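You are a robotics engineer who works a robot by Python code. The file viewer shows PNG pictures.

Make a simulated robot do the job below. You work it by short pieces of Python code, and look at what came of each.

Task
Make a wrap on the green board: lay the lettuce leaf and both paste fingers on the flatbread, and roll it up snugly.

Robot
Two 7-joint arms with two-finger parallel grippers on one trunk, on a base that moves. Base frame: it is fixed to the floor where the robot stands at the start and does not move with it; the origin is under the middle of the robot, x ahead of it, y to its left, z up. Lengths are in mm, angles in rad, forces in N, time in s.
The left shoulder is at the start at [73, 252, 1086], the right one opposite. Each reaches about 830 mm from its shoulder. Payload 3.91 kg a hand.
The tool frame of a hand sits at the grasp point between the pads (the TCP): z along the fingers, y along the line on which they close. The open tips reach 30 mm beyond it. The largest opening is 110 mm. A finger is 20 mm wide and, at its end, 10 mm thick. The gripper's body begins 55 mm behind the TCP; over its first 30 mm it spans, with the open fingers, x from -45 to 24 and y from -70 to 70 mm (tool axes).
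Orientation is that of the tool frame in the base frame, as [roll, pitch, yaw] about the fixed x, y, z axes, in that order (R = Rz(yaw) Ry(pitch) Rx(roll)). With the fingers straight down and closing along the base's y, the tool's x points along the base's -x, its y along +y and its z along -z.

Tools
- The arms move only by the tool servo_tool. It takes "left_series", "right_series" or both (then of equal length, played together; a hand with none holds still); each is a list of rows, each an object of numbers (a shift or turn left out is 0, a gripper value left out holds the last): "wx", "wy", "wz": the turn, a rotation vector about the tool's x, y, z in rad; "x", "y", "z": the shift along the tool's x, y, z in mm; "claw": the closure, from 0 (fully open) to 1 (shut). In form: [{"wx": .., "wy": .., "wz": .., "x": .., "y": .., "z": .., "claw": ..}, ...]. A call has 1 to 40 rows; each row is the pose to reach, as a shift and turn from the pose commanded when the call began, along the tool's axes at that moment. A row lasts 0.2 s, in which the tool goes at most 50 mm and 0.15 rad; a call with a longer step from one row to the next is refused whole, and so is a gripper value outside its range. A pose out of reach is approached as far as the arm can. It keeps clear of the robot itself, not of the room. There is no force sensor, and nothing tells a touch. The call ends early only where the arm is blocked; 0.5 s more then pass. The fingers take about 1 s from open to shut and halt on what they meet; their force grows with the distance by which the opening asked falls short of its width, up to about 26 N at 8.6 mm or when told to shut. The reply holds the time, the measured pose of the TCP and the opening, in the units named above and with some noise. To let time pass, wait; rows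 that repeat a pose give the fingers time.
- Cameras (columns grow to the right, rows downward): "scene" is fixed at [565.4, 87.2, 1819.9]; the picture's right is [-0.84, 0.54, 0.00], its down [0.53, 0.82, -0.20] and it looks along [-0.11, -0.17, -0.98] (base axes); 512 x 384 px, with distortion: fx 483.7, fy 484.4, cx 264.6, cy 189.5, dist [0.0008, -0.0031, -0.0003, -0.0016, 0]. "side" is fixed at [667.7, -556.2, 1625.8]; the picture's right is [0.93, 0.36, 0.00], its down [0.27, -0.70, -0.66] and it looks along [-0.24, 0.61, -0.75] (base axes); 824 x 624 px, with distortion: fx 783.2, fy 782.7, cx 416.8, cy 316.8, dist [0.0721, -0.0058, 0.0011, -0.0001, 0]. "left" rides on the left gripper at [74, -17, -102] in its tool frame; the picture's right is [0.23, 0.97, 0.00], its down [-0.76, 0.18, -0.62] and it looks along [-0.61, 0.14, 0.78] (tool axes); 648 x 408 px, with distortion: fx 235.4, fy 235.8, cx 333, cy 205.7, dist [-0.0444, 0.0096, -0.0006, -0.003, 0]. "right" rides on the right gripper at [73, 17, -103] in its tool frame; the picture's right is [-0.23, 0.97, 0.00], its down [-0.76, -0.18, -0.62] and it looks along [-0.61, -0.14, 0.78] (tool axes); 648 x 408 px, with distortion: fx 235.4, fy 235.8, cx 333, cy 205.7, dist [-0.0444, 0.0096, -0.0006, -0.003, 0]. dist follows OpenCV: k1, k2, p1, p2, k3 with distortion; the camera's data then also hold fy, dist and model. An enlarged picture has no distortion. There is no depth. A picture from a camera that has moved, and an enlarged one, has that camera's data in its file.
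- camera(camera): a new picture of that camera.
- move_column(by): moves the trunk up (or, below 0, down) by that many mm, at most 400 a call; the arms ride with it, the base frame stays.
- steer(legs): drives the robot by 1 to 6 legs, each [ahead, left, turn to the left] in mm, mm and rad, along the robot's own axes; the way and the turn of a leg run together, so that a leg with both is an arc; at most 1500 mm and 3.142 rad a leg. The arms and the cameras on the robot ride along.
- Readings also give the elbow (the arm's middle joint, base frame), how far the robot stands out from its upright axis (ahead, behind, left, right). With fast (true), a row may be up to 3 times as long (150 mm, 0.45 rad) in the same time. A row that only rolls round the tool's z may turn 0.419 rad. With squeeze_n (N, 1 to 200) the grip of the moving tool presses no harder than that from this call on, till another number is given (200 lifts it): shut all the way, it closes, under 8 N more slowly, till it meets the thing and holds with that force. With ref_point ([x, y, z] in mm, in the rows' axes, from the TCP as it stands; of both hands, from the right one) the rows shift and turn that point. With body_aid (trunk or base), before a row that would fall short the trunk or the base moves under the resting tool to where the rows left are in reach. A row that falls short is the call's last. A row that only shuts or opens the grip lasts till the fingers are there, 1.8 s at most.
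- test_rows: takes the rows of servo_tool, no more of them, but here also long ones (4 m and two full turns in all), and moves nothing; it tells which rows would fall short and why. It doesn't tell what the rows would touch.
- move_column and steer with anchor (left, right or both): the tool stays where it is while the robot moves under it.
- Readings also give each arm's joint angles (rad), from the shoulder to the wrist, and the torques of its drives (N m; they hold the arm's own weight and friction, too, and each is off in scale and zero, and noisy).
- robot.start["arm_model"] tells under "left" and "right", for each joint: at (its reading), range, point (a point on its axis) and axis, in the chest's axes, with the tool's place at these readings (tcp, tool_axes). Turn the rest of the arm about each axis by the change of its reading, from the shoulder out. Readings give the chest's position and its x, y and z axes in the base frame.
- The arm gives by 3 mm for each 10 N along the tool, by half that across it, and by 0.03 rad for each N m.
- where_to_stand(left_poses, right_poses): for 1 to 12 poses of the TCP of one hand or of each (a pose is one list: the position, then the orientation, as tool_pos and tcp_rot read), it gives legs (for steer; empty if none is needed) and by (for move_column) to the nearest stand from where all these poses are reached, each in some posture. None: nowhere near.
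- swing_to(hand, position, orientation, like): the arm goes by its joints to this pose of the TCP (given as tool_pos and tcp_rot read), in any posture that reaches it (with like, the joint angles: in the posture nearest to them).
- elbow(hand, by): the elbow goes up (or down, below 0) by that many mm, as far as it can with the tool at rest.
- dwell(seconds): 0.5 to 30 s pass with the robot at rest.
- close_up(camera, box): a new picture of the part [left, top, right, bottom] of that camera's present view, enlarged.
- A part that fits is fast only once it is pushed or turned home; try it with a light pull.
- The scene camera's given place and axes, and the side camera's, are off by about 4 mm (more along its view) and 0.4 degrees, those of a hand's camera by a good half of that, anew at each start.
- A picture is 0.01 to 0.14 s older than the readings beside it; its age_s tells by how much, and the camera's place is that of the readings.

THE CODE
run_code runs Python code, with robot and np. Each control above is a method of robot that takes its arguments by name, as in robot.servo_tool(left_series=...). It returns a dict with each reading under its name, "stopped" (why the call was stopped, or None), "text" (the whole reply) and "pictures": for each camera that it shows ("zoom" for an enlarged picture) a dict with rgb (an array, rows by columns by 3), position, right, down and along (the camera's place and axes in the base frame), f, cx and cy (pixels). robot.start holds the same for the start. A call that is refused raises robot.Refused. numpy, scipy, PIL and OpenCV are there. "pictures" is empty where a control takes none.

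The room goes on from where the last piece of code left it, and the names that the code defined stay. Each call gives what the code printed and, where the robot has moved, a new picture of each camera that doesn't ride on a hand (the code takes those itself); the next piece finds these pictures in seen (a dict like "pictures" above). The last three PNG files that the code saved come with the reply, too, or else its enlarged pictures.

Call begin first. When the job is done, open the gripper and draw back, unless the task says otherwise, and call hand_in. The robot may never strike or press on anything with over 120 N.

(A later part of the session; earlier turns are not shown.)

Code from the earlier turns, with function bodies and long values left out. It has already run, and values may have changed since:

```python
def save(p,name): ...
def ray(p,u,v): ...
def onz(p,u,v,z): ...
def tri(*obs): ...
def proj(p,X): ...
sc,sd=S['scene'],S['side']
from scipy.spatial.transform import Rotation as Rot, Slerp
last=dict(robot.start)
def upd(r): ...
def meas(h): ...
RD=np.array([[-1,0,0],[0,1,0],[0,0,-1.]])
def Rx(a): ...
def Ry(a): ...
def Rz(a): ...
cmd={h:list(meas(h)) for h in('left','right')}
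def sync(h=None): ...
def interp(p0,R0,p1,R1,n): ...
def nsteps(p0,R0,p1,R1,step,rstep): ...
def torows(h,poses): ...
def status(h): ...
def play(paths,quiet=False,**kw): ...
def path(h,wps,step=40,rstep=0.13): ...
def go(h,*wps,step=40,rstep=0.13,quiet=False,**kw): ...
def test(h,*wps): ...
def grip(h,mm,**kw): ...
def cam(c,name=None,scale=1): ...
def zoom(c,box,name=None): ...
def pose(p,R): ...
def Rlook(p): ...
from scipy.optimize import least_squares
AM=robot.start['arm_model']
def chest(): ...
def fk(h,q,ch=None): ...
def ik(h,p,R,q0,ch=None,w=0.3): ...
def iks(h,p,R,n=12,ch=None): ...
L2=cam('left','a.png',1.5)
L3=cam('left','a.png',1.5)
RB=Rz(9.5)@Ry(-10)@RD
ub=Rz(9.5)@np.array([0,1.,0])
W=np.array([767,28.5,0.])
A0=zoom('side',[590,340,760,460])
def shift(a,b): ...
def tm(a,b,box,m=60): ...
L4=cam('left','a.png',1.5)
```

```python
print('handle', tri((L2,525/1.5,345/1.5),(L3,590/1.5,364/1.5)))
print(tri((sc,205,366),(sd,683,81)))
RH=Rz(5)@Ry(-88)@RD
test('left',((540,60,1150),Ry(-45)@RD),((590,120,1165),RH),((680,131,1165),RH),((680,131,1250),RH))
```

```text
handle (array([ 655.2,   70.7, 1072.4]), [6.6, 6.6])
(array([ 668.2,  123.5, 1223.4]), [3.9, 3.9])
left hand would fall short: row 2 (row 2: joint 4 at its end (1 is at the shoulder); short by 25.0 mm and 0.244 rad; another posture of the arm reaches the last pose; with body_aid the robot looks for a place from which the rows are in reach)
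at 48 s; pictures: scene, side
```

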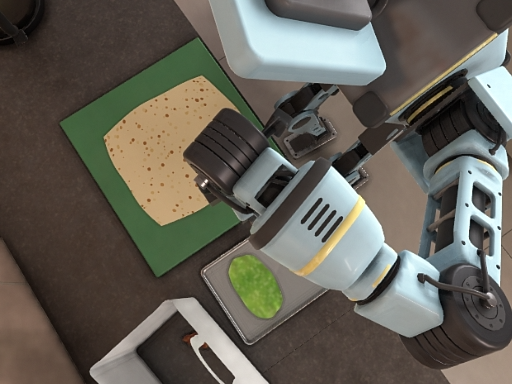

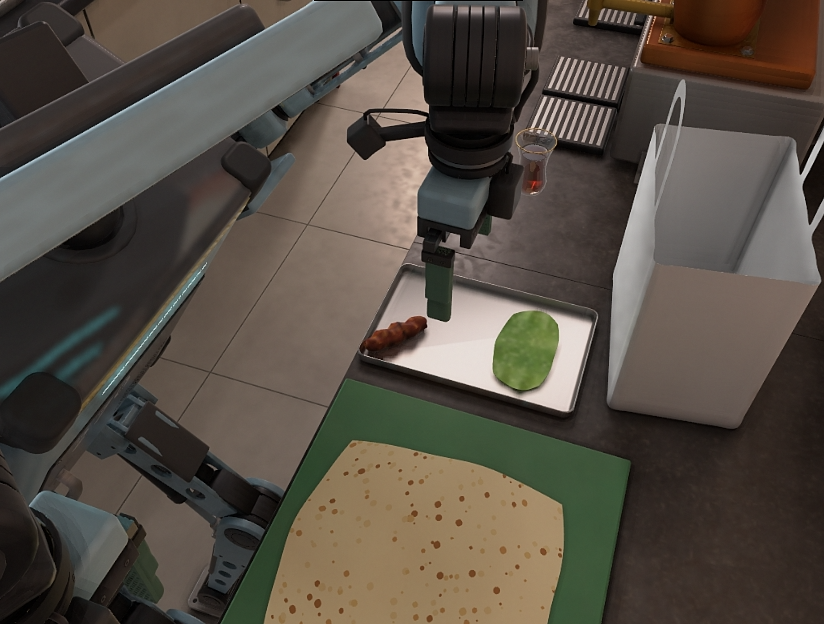

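```python
RH=Rz(5)@Ry(-85)@RD
test('left',((580,60,1160),Ry(-35)@RD),((620,122,1165),Rz(5)@Ry(-65)@RD),((680,128,1165),RH),((680,128,1250),RH))
go('left',((580,60,1160),Ry(-35)@RD,1),((620,122,1165),Rz(5)@Ry(-65)@RD),step=30)
L4=cam('left','a.png',1.5)
```

```text
every row is in reach
left pos [ 622.   120.4 1166.5] err [ 2.  -1.6  1.5] rerr 0.004 open 0.0 q [ 2.55  1.22 -1.47  2.27  0.99 -1.39  1.16] elb [ 303.  356. 1150.]
at 50 s; pictures: scene, side, a.png
```

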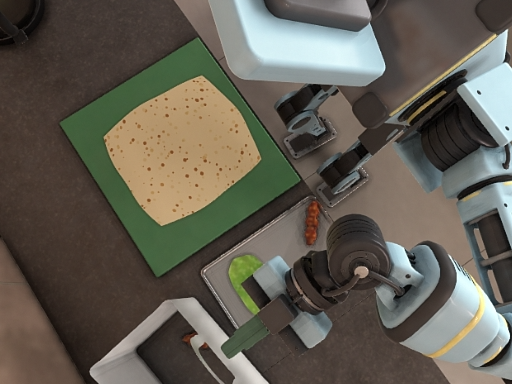

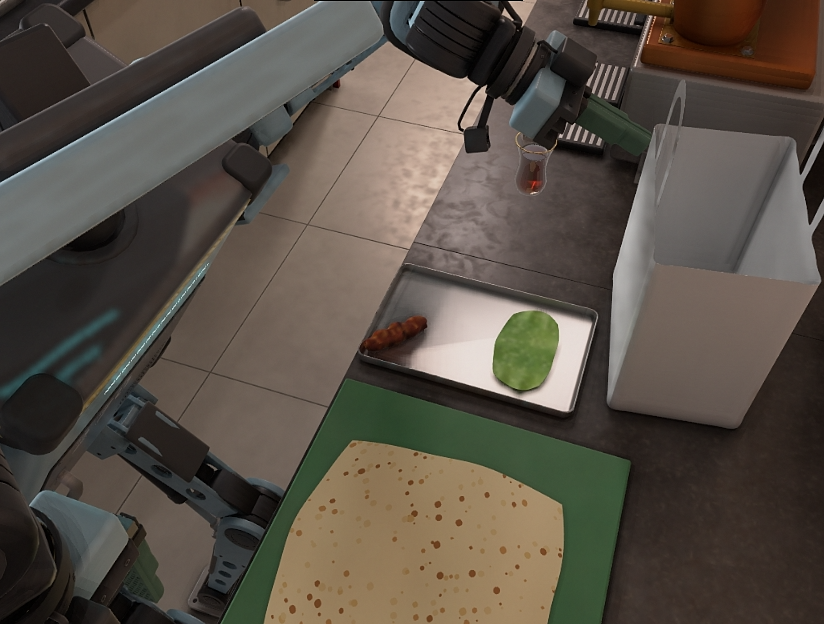

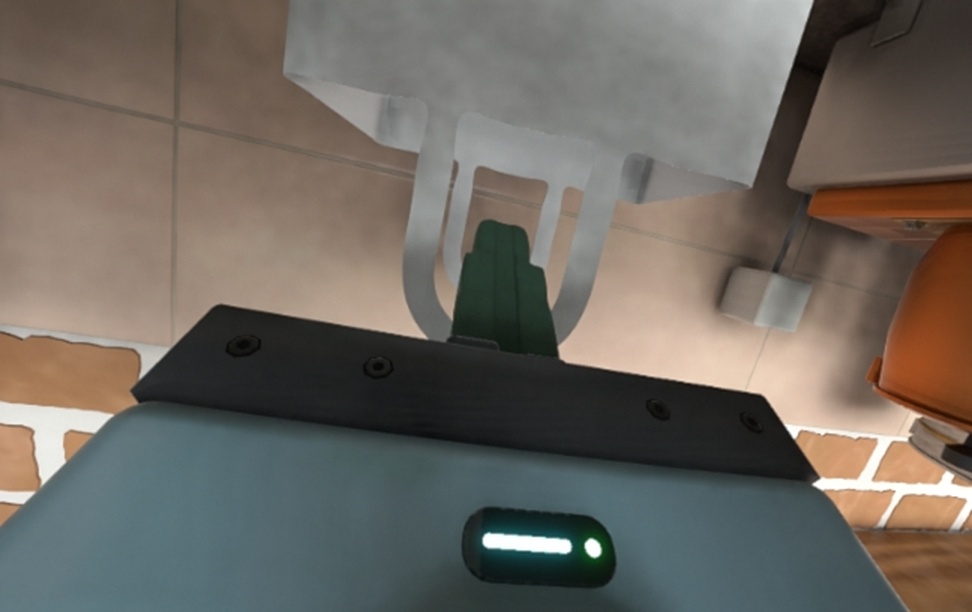

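```python
go('left',((640,126,1165),RH),((690,130,1165),RH),step=15,rstep=0.08)
go('left',((690,130,1195),RH),step=10)
print(last['left_joint torques'])
go('left',((690,130,1220),RH),step=5)
print(last['left_joint torques'])
zoom('side',[560,60,824,440],'a.png')
zoom('scene',[80,270,280,384],'b.png')
L4=cam('left','c.png',1.5)
```

```text
left pos [ 692.2  126.2 1165.9] err [ 2.2 -3.8  0.9] rerr 0.005 open 0.0 q [ 2.33  1.18 -1.52  2.19  0.4  -1.14  1.35] elb [ 321.  354. 1128.]
left pos [ 691.8  128.  1195.7] err [ 1.8 -2.   0.7] rerr 0.006 open 0.0 q [ 2.44  1.17 -1.53  2.15  0.51 -1.14  1.29] elb [ 321.  350. 1140.]
[13.09, -3.15, 7.9, -0.89, -0.65, 0.27, -0.14]
left pos [ 691.9  127.9 1219.9] err [ 1.9 -2.1 -0.1] rerr 0.005 open 0.0 q [ 2.48  1.15 -1.5   2.11  0.58 -1.15  1.24] elb [ 325.  348. 1146.]
[13.24, -4.4, 8.19, -1.71, -0.74, 0.25, -0.1]
at 56 s; pictures: scene, side, a.png, b.png, c.png
```

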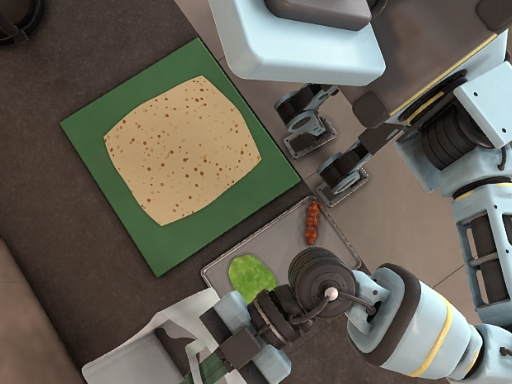

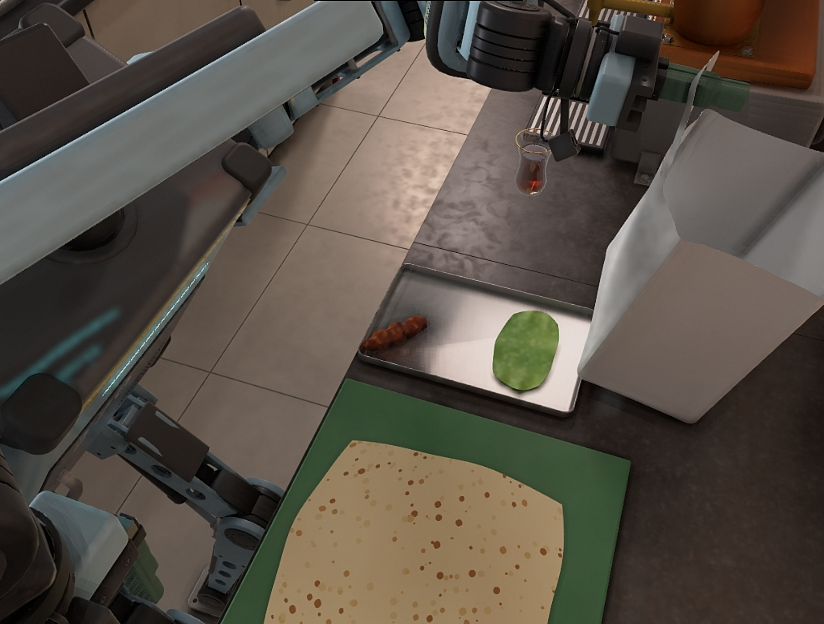

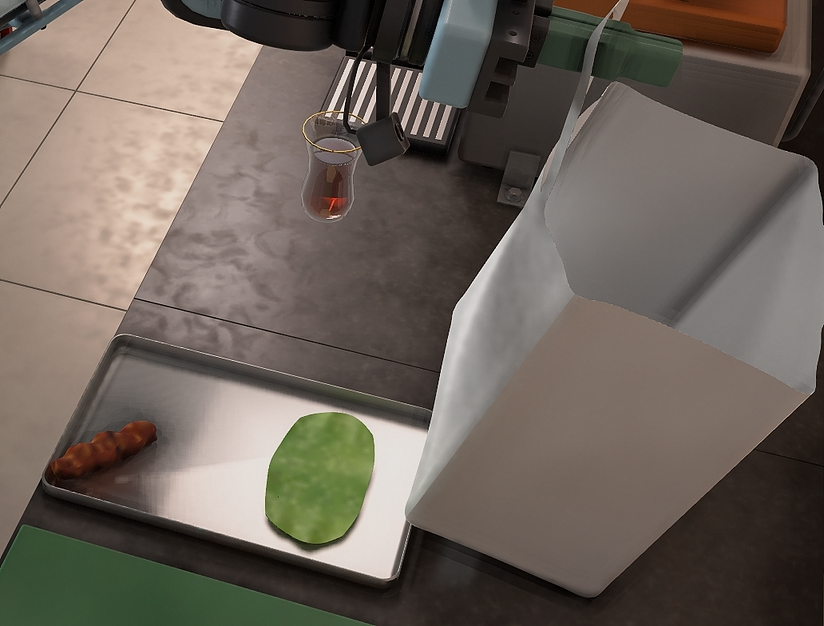

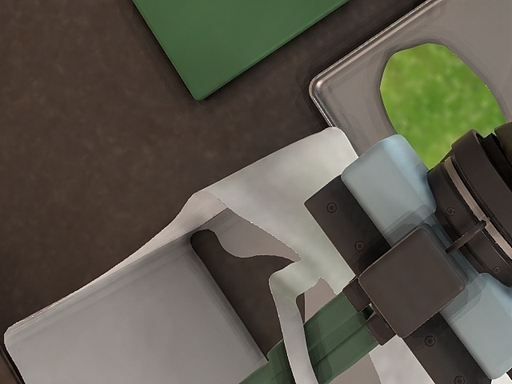

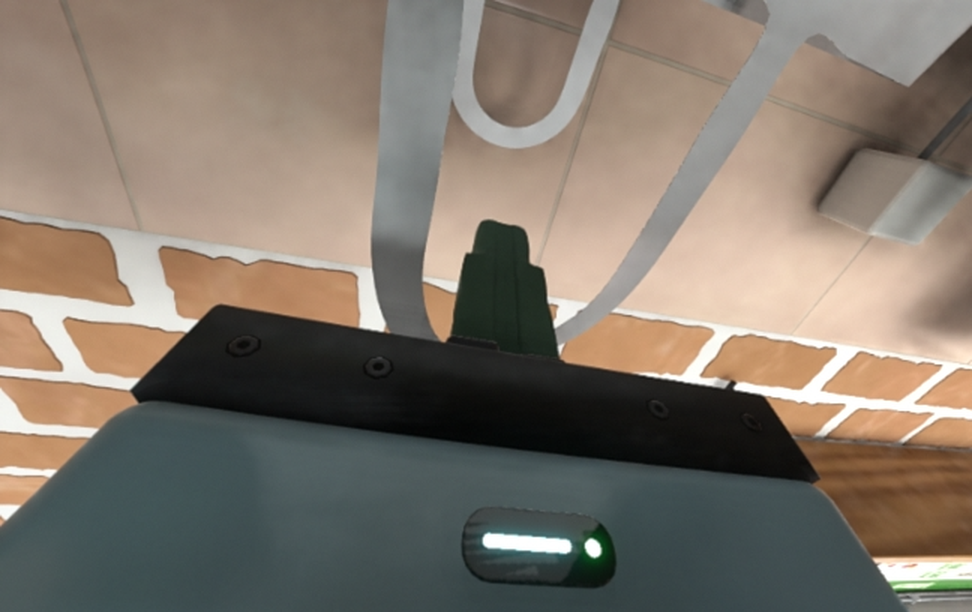

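```python
print(onz(sd,694,422,845).round(),onz(sd,737,428,845).round())
go('left',((745,136,1220),RH),step=8)
zoom('side',[560,60,824,440],'a.png')
zoom('scene',[80,270,280,384],'b.png')
```

```text
[785.  42. 845.] [832.  52. 845.]
left pos [ 745.4  133.4 1218.8] err [ 0.4 -2.6 -1.2] rerr 0.004 open 0.0 q [ 2.42  1.06 -1.51  1.92  0.53 -1.04  1.21] elb [ 353.  326. 1149.]
at 58 s; pictures: scene, side, a.png, b.png
```

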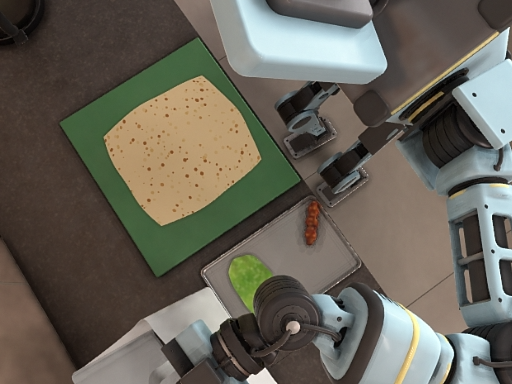

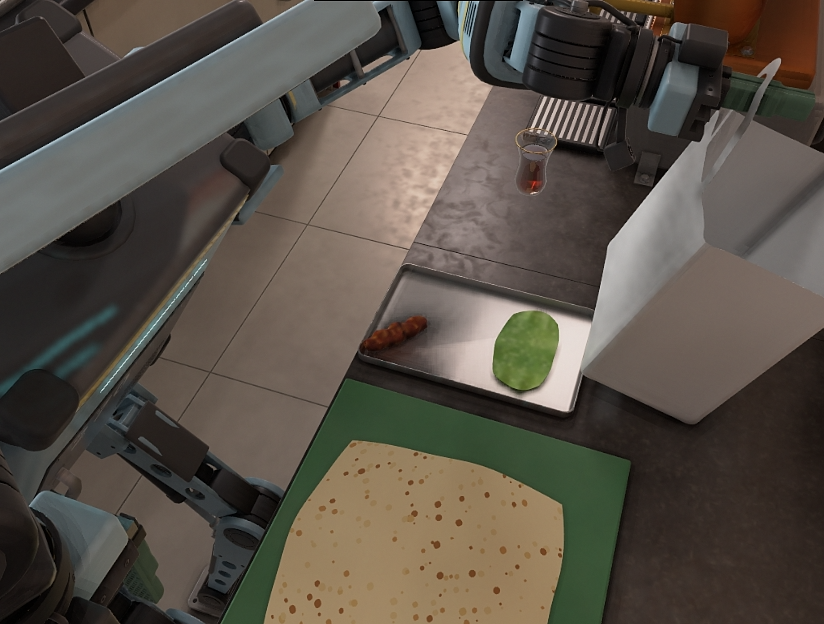

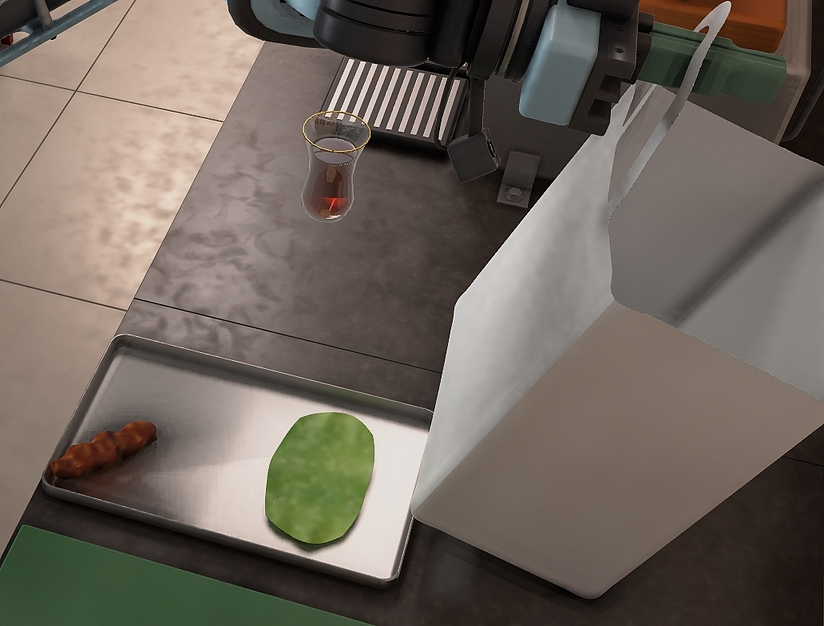

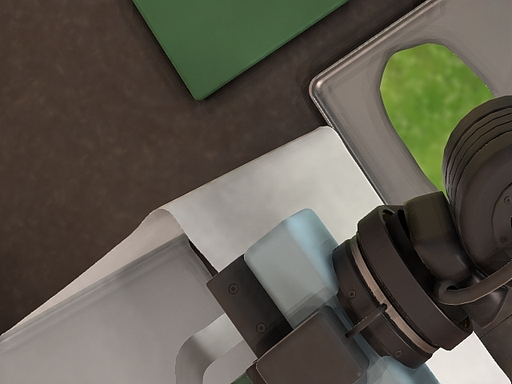

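```python
go('left',((750,136,1262),Rz(5)@Ry(-90)@RD),step=6)
upd(robot.dwell(seconds=1.5))
zoom('side',[560,20,824,440],'a.png')
zoom('scene',[80,270,280,384],'b.png')
print(last['left_joint torques'])
```

```text
left pos [ 752.4  135.6 1262.5] err [ 2.4 -0.4  0.5] rerr 0.005 open 0.0 q [ 2.46  1.02 -1.5   1.86  0.5  -1.01  1.2 ] elb [ 359.  323. 1164.]
[15.79, -3.06, 8.79, -1.23, -0.77, 0.32, -0.12]
at 62 s; pictures: scene, side, a.png, b.png
```

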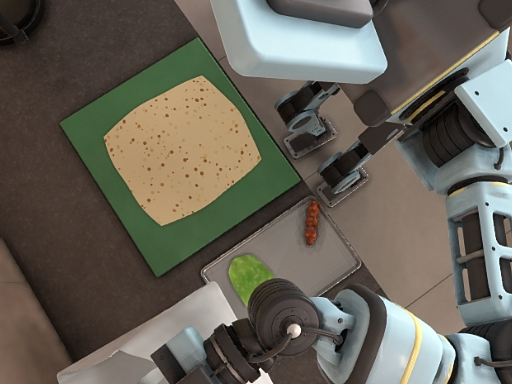

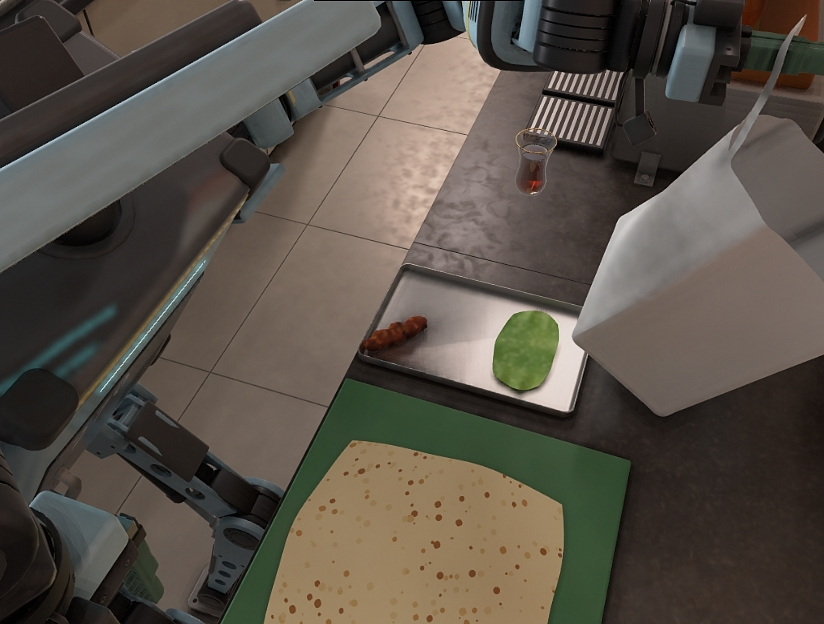

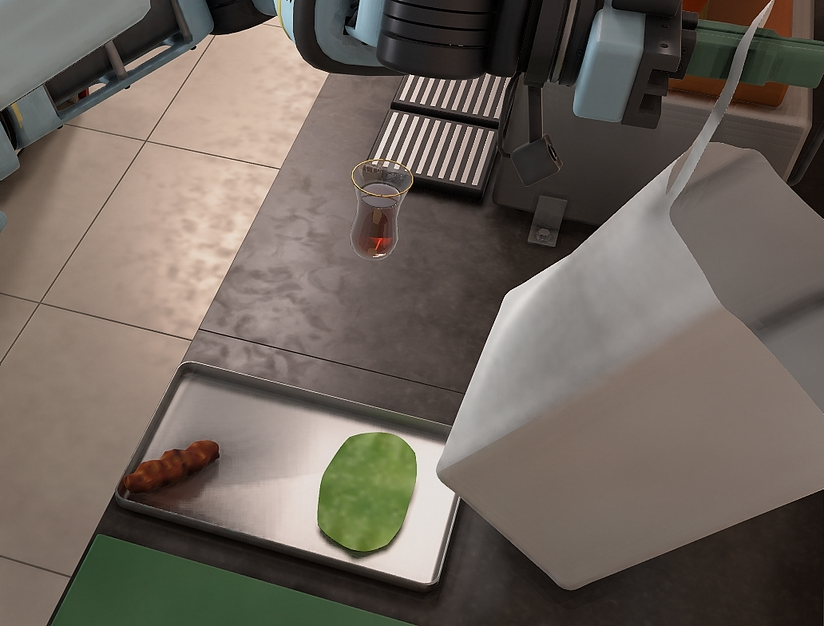

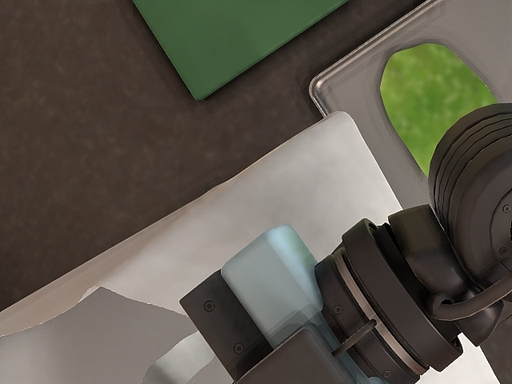

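```python
sc2,sd2=seen['scene'],seen['side']
print('near bottom',tri((sc2,214,281),(sd2,574,338)))
for z in (845,860): print('far bottom',onz(sd2,661,416,z).round())
print('near left',onz(sd2,619,219,920).round())
print('bracket',onz(sd2,634,184,843).round(),onz(sd2,652,187,843).round(),'machine',onz(sd2,614,160,843).round(),'drip',onz(sd2,603,152,843).round(),onz(sd2,535,140,843).round())
print('glass',onz(sd2,531,192,843).round(), 'tray corner',onz(sd2,405,265,858).round(),onz(sd,598,311,858).round())
```

```text
near bottom (array([631.9,  27.5, 948.7]), [1.5, 1.5])
far bottom [748.  36. 845.]
far bottom [747.  25. 860.]
near left [635. 275. 920.]
bracket [637. 453. 843.] [664. 456. 843.] machine [596. 501. 843.] drip [575. 515. 843.] [465. 507. 843.]
glass [494. 379. 843.] tray corner [378. 149. 858.] [644. 161. 858.]
at 62 s; pictures: none, as the robot has not moved
```

```python
RH2=Rz(5)@Ry(-90)@RD
test('left',((745,136,1287),RH2),((735,286,1287),RH2))
go('left',((745,136,1287),RH2),step=6,quiet=True)
go('left',((735,286,1287),RH2),step=10)
upd(robot.dwell(seconds=1.5))
zoom('side',[500,0,824,400],'a.png')
```

```text
every row is in reach
left pos [ 736.8  284.3 1287.3] err [ 1.8 -1.7  0.3] rerr 0.006 open 0.0 q [ 2.51  1.26 -1.48  1.68  0.82 -0.71  0.8 ] elb [ 289.  363. 1146.]
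at 69 s; pictures: scene, side, a.png
```

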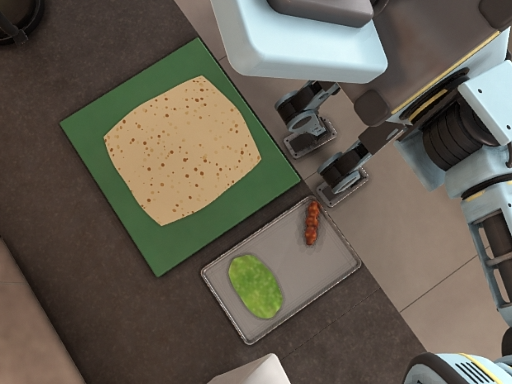

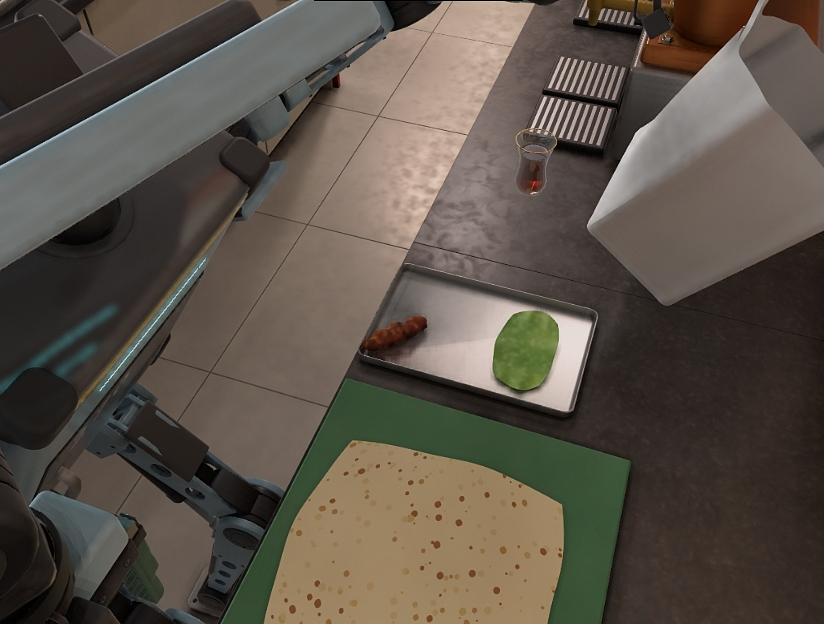

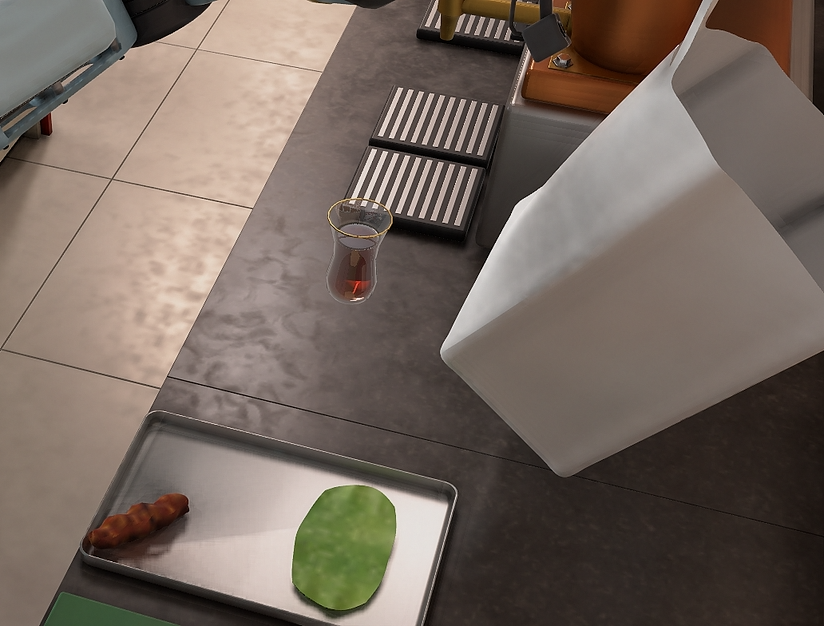

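```python
sc2,sd2=seen['scene'],seen['side']
print('near bottom',tri((sc2,273,354),(sd2,588,228)))
for z in (845,860,875): print('far bottom',onz(sd2,667,305,z).round())
test('left',((735,286,1255),RH2),((690,280,1238),RH2),((640,272,1215),RH2),((605,266,1190),RH2),((605,266,1165),RH2),((540,260,1165),Rz(5)@Ry(-70)@RD))
go('left',((735,286,1255),RH2),step=6,quiet=True)
go('left',((690,280,1238),RH2),step=8)
zoom('side',[500,0,824,400],'a.png')
```

```text
near bottom (array([608.8, 184.6, 972.1]), [2.8, 2.8])
far bottom [726. 217. 845.]
far bottom [725. 202. 860.]
far bottom [723. 187. 875.]
every row is in reach
left pos [ 689.9  277.7 1238.3] err [-0.1 -2.3  0.3] rerr 0.009 open 0.0 q [ 2.41  1.43 -1.45  1.93  0.68 -0.72  0.96] elb [ 244.  380. 1115.]
at 72 s; pictures: scene, side, a.png
```

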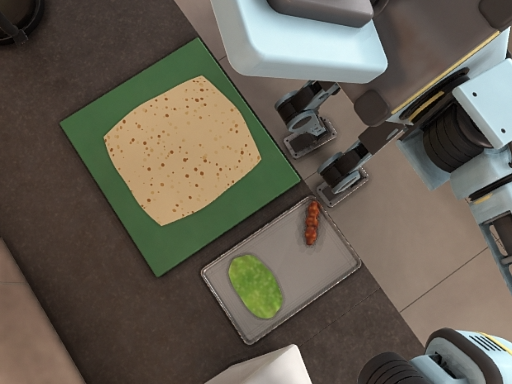

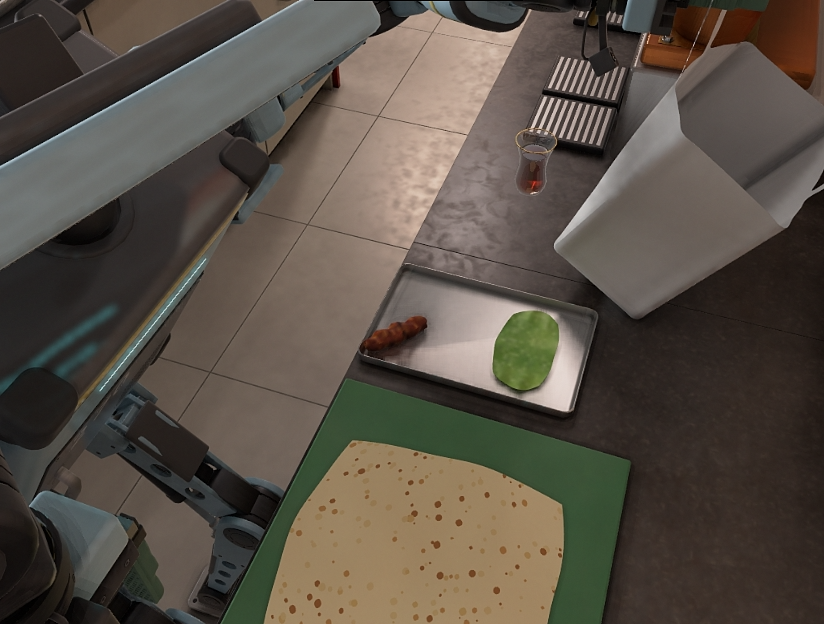

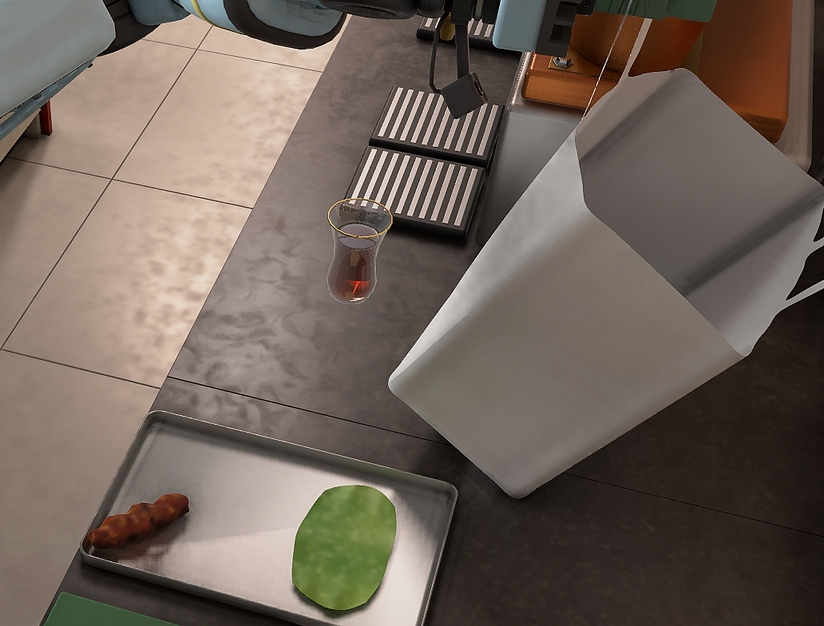

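```python
sc2,sd2=seen['scene'],seen['side']
print('near bottom',tri((sc2,295,345),(sd2,556,246)))
print('far bottom',onz(sd2,637,319,845).round())
go('left',((686,284,1220),RH2),step=5)
zoom('side',[500,0,824,400],'a.png')
```

```text
near bottom (array([571.6, 199.8, 915.4]), [1.7, 1.7])
far bottom [694. 178. 845.]
left pos [ 688.2  281.8 1219.5] err [ 2.2 -2.2 -0.5] rerr 0.005 open 0.0 q [ 2.37  1.46 -1.46  1.96  0.62 -0.69  1.01] elb [ 232.  383. 1112.]
at 75 s; pictures: scene, side, a.png
```

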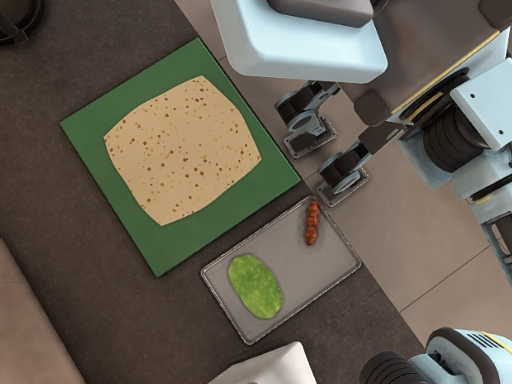

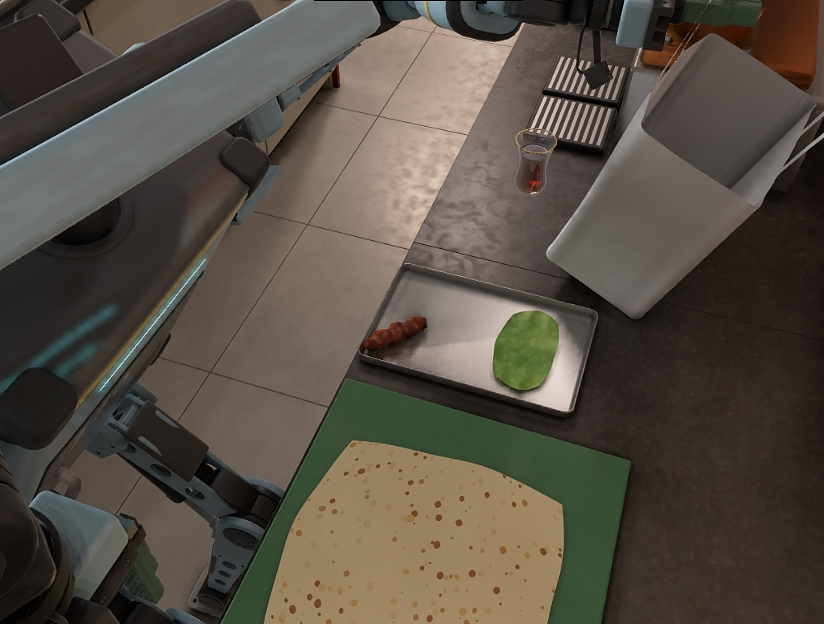

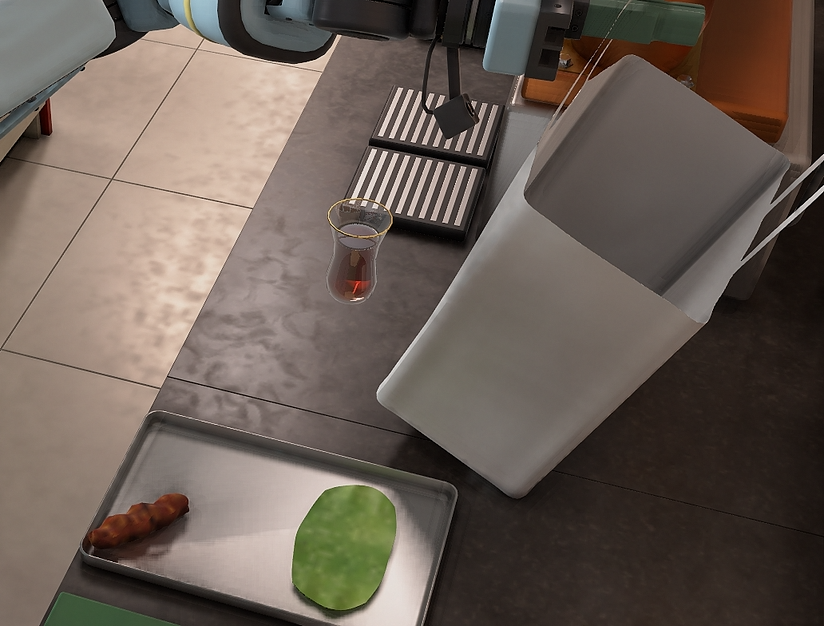

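```python
go('left',((660,292,1205),RH2),((625,302,1185),RH2),((605,310,1160),RH2),step=7)
zoom('side',[500,0,824,400],'a.png')
L4=cam('left','b.png',1.5)
```

```text
left pos [ 607.7  308.4 1161.4] err [ 2.7 -1.6  1.4] rerr 0.007 open 0.0 q [ 2.3   1.77 -1.49  2.18  0.54 -0.57  1.09] elb [ 137.  386. 1084.]
at 80 s; pictures: scene, side, a.png, b.png
```

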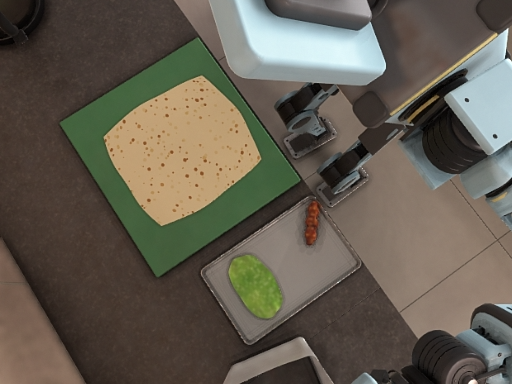

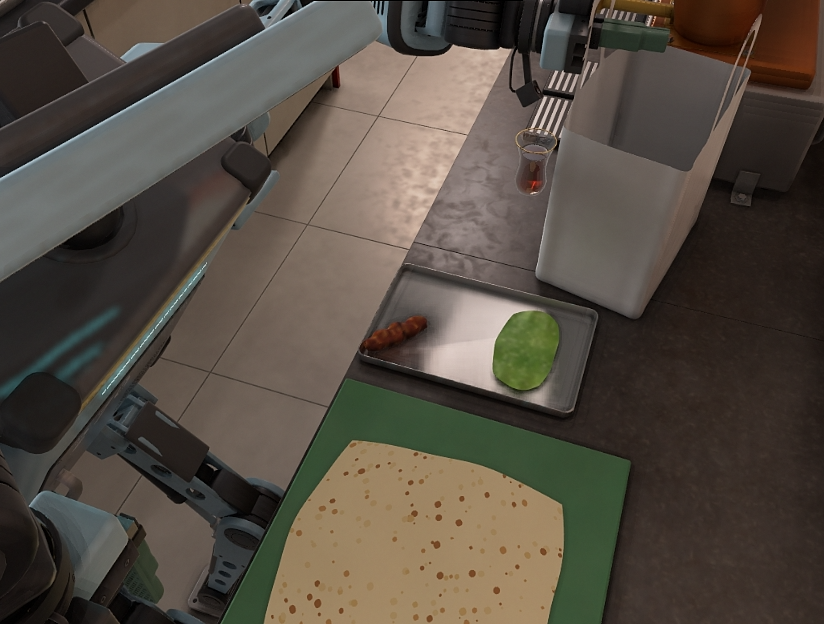

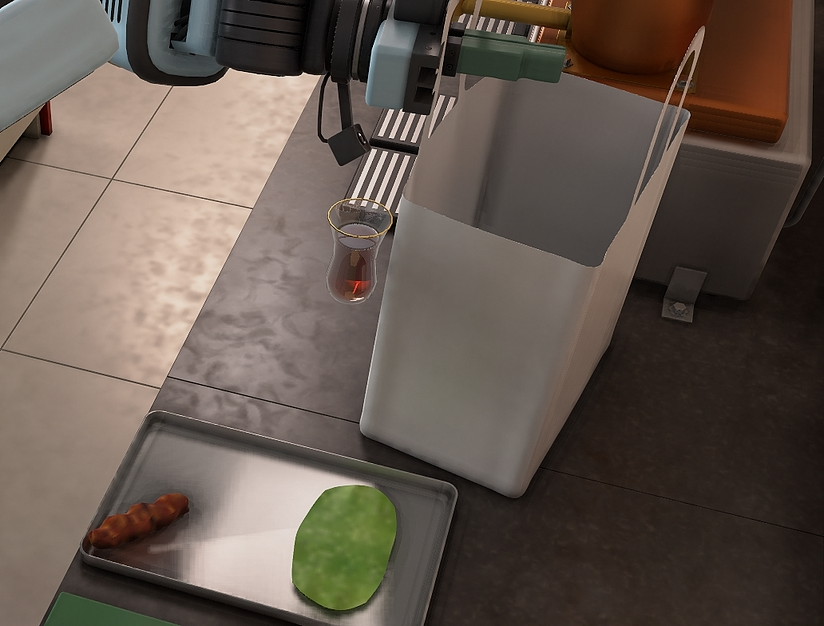

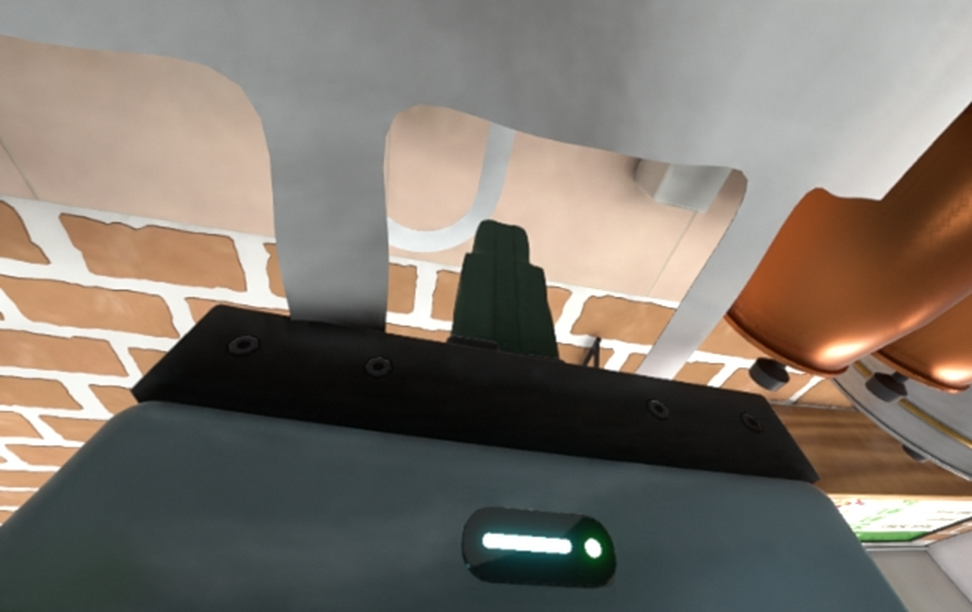

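```python
test('left',((550,315,1160),RH2),((495,318,1165),Ry(-75)@RD),((450,200,1150),Ry(-40)@RD),((440,80,1100),RD))
ok=go('left',((550,315,1160),RH2),((495,318,1165),Ry(-75)@RD),step=12)
zoom('side',[500,0,824,400],'a.png')
L4=cam('left','b.png',1.5)
```

```text
every row is in reach
left pos [ 497.   316.2 1165.1] err [ 2.  -1.8  0.1] rerr 0.004 open 0.0 q [ 2.16  2.09 -1.16  2.29  1.48 -0.67  0.38] elb [  33.  359. 1096.]
at 83 s; pictures: scene, side, a.png, b.png
```

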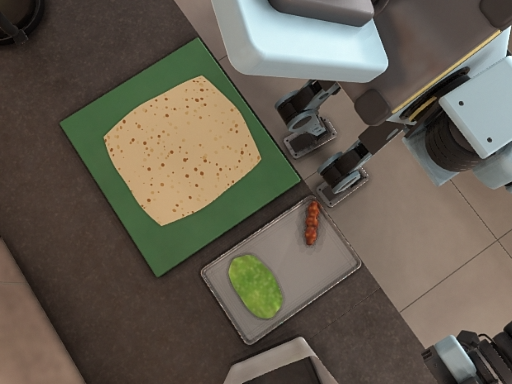

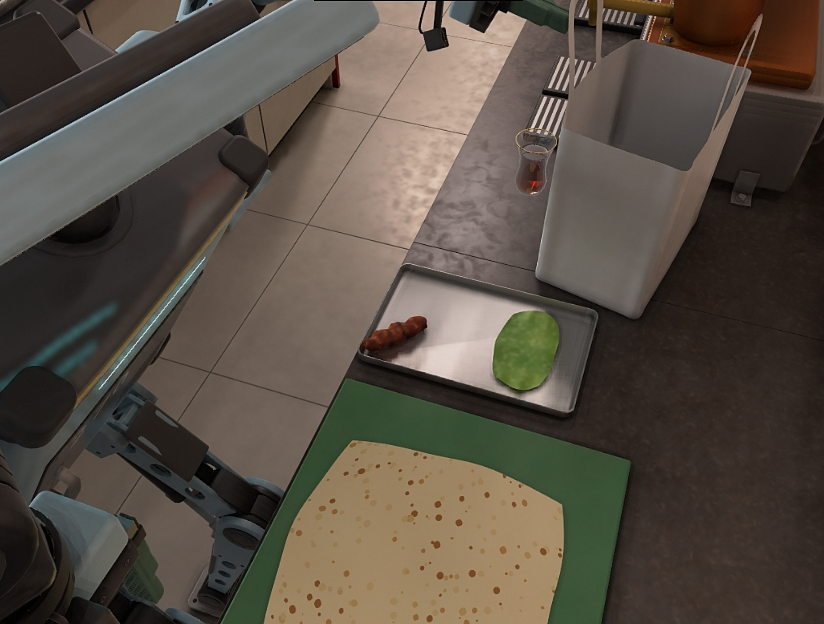

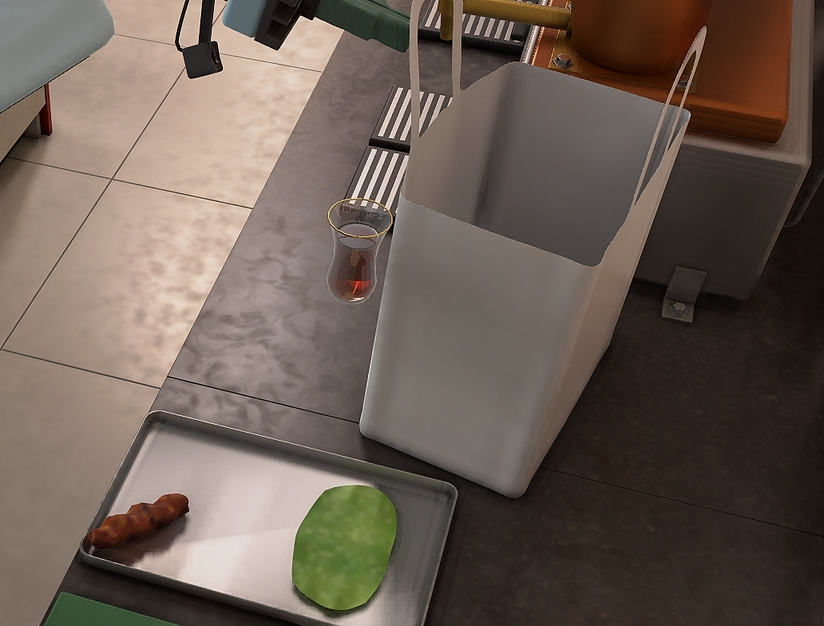

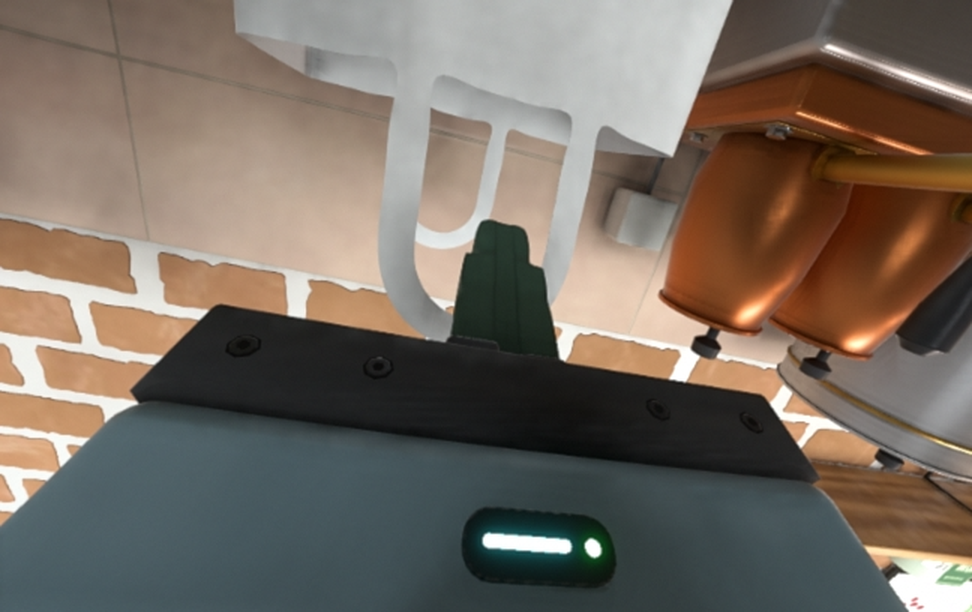

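```python
go('left',((450,200,1150),Ry(-40)@RD),((440,60,1100),RD),step=30)
r=upd(robot.move_column(by=160));print(r['text']);sync()
```

```text
left pos [ 441.4   58.3 1102.5] err [ 1.4 -1.7  2.5] rerr 0.004 open 0.0 q [ 2.4   1.02 -1.17  2.23  2.14 -1.96  1.36] elb [ 359.  326. 1159.]
time_s: 88.3
left_tool_pos: [443.8, 58.4, 1258.6]
left_tcp_rot: [3.14, -0.003, -3.141]
left_opening: 0.0
left_joint angles: [1.871, 0.923, -1.15, 2.033, 1.944, -2.012, 1.216]
left_joint torques: [14.24, -0.94, 6.85, -1.71, 0.04, 0.01, -0.04]
left_elbow: [321.4, 305.6, 1309.9]
right_tool_pos: [431.1, -485.6, 1308.7]
right_tcp_rot: [-3.14, -0.003, -3.139]
right_opening: 110.2
right_joint angles: [-0.162, 2.3, 0.73, 1.962, -0.81, 1.571, -2.374]
right_joint torques: [10.01, 6.83, 5.96, -3.95, 0.01, -0.01, -0.06]
right_elbow: [194.4, -684.5, 1479.7]
trunk travel left (down, up): [-514.0, 0.0]
robot x, y, heading: [95.5, -196.5, 0.001]
stands out: [392.0, 280.0, 575.0, 568.0]
chest position: [87.1, -196.1, 1261.6]
chest axes: [[0.9915, 0.0015, -0.13], [-0.0015, 1.0, 0.0], [0.13, 0.0002, 0.9915]]
at 88 s; pictures: scene, side
```

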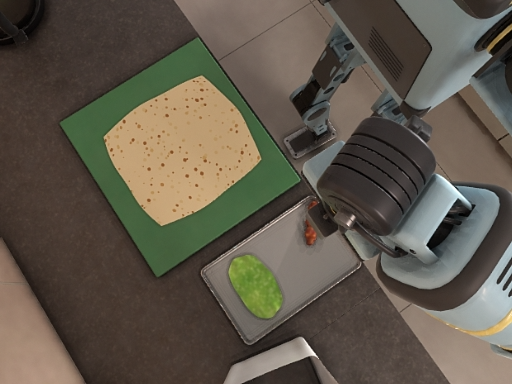

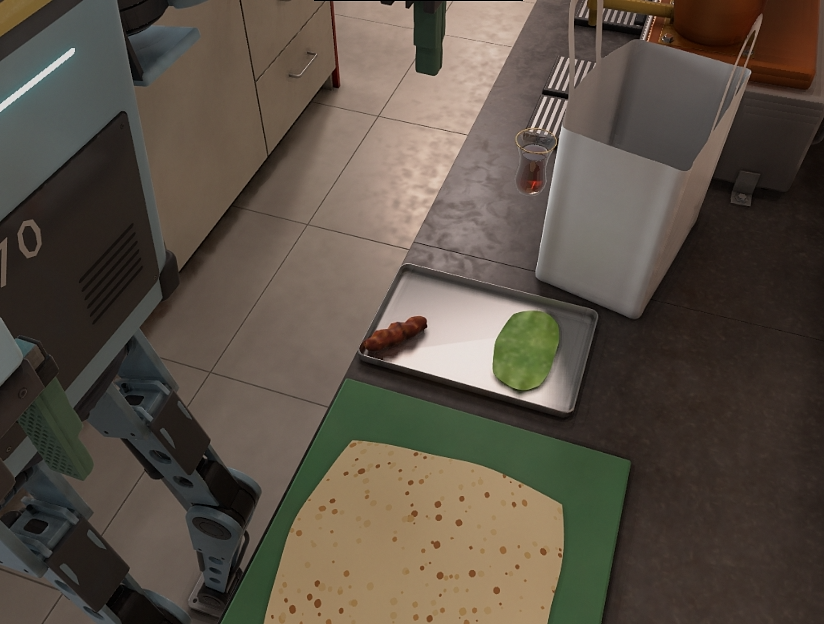

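```python
print('pipe root',tri((L4,825/1.5,165/1.5),(sd,672,9)))
print('base corner',onz(sd,645,62,1010).round(),'pipe end',onz(sd,595,5,1060).round())
cp0,cR0=chest();b0=np.array(last['robot x, y, heading'][:2]+[0.])
def chest_at(x,y,hd=0):
    R=Rz(hd);return np.array([x,y,0.])+R@(cp0-b0),R@cR0
def best_elbow(h,p,R,ch,q0):
    rg=np.array(AM[h]['range'])
    def f(q):
        a,B,pts=fk(h,q,ch);return np.r_[a-p,200*Rot.from_matrix(B.T@R).as_rotvec(),0.02*(1600-pts[3][2])]
    s=least_squares(f,np.clip(q0,rg[:,0]+.11,rg[:,1]-.11),bounds=(rg[:,0]+.1,rg[:,1]-.1),max_nfev=100)
    a,B,pts=fk(h,s.x,ch);d=pts[3]-pts[5]
    return s.x.round(2),round(np.linalg.norm(s.fun[:6]),1),pts[3].round(),round(np.degrees(np.arcsin(d[2]/np.linalg.norm(d)))),round(np.degrees(np.arctan2(d[1],-d[0])))
for bx,by,hd in [(95,50,0),(170,-50,0),(170,50,0),(170,150,0),(150,80,-20),(140,120,-35)]:
    print(bx,by,hd,best_elbow('left',np.array([650,300,872.]),RD,chest_at(bx,by,hd),np.array(last['left_joint angles'])))
```

```text
pipe root (array([ 621.6,  539.1, 1074. ]), [3.3, 3.3])
base corner [ 605.  512. 1010.] pipe end [ 515.  549. 1060.]
95 50 0 (array([ 1.75,  0.34, -2.47,  1.09,  2.13, -0.85,  0.51]), np.float64(0.2), array([ 427.,  396., 1252.]), 38, 23)
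170 -50 0 (array([ 1.84,  0.7 , -2.47,  1.46,  1.83, -0.79,  0.6 ]), np.float64(0.1), array([ 448.,  403., 1272.]), 43, 27)
170 50 0 (array([ 1.84,  0.49, -2.47,  1.5 ,  1.82, -0.77,  0.84]), np.float64(0.1), array([ 483.,  444., 1278.]), 44, 41)
170 150 0 (array([ 1.84,  0.25, -2.47,  1.45,  1.9 , -0.75,  1.  ]), np.float64(0.1), array([ 508.,  466., 1280.]), 45, 50)
150 80 -20 (array([ 1.88,  0.97, -2.47,  1.78,  1.51, -0.82,  1.14]), np.float64(0.1), array([ 530.,  491., 1273.]), 43, 58)
140 120 -35 (array([ 1.9 ,  1.32, -2.47,  1.96,  1.32, -0.91,  1.31]), np.float64(0.1), array([ 560.,  522., 1256.]), 39, 68)
at 88 s; pictures: none, as the robot has not moved
```

```python
for bx,by,hd in [(170,-50,0),(170,50,0),(170,150,0),(170,250,0)]:
    for q0 in ([0.2,2.3,0.5,1.8,0.8,1.2,2],[0.2,2.3,-0.5,1.8,-2,-1.2,0],[-0.5,2.4,0.5,1.8,0.8,-1.2,0]):
        print(bx,by,hd,best_elbow('left',np.array([650,300,872.]),RD,chest_at(bx,by,hd),np.array(q0)))
```

```text
170 -50 0 (array([-1.05,  2.47,  0.21,  1.58, -0.42,  0.39,  2.9 ]), np.float64(70.8), array([ 436.,  406., 1332.]), 56, 11)
170 -50 0 (array([-1.05,  2.47,  0.36,  1.67, -1.22,  0.53, -2.52]), np.float64(44.7), array([ 438.,  403., 1334.]), 52, 26)
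170 -50 0 (array([-1.05,  2.47,  0.36,  1.67,  1.92, -0.53,  0.62]), np.float64(44.6), array([ 438.,  403., 1334.]), 52, 26)
170 50 0 (array([-1.05,  2.47,  0.3 ,  1.73, -0.36,  0.26,  2.9 ]), np.float64(109.8), array([ 437.,  504., 1333.]), 56, 29)
170 50 0 (array([-1.05,  2.47,  0.5 ,  1.82, -1.45,  0.55, -2.2 ]), np.float64(78.1), array([ 439.,  500., 1337.]), 47, 43)
170 50 0 (array([-1.05,  2.47,  0.5 ,  1.82,  1.69, -0.55,  0.94]), np.float64(78.0), array([ 439.,  500., 1337.]), 47, 43)
170 150 0 (array([-1.05,  2.47,  0.62,  1.94,  1.57, -0.54,  1.14]), np.float64(126.2), array([ 440.,  597., 1339.]), 42, 55)
170 150 0 (array([-1.05,  2.47,  0.62,  1.94, -1.57,  0.54, -2.  ]), np.float64(126.2), array([ 440.,  597., 1339.]), 42, 55)
170 150 0 (array([-1.05,  2.47,  0.62,  1.94,  1.57, -0.54,  1.14]), np.float64(126.2), array([ 440.,  597., 1339.]), 42, 55)
170 250 0 (array([-1.05,  2.47,  0.71,  2.03,  1.5 , -0.51,  1.28]), np.float64(185.0), array([ 441.,  696., 1341.]), 38, 62)
170 250 0 (array([-1.05,  2.47,  0.71,  2.03, -1.64,  0.51, -1.86]), np.float64(185.0), array([ 441.,  696., 1341.]), 38, 62)
170 250 0 (array([-1.05,  2.47,  0.71,  2.03,  1.5 , -0.51,  1.28]), np.float64(185.0), array([ 441.,  696., 1341.]), 38, 62)
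at 88 s; pictures: none, as the robot has not moved
```

```python
go('left',((400,20,1200),RD),step=30)
r=upd(robot.steer(legs=[[0,275,0],[62,0,0]]));print(r['text']);sync()
```

```text
left pos [ 399.3   18.6 1199.8] err [-0.7 -1.4 -0.2] rerr 0.002 open 0.0 q [ 1.88  0.93 -1.32  2.27  1.92 -1.8   1.39] elb [ 315.  304. 1312.]
time_s: 93.6
left_tool_pos: [456.3, 288.1, 1201.5]
left_tcp_rot: [-3.141, -0.001, -3.137]
left_opening: 0.0
left_joint angles: [1.881, 0.934, -1.321, 2.267, 1.927, -1.801, 1.389]
left_joint torques: [11.84, -1.79, 6.34, -1.72, 0.05, 0.04, -0.1]
left_elbow: [374.2, 576.8, 1310.8]
right_tool_pos: [488.9, -217.2, 1311.8]
right_tcp_rot: [-3.14, 0.004, -3.136]
right_opening: 110.2
right_joint angles: [-0.178, 2.302, 0.726, 1.96, -0.813, 1.564, -2.377]
right_joint torques: [8.6, 6.97, 5.54, -4.48, -0.11, -0.22, -0.11]
right_elbow: [254.5, -412.5, 1479.0]
trunk travel left (down, up): [-515.0, -1.0]
robot x, y, heading: [161.5, 73.6, 0.007]
stands out: [379.0, 280.0, 572.0, 567.0]
chest position: [141.9, 71.0, 1263.5]
chest axes: [[0.9934, 0.0045, -0.1146], [-0.0046, 1.0, -0.0001], [0.1146, 0.0006, 0.9934]]
at 94 s; pictures: scene, side
```

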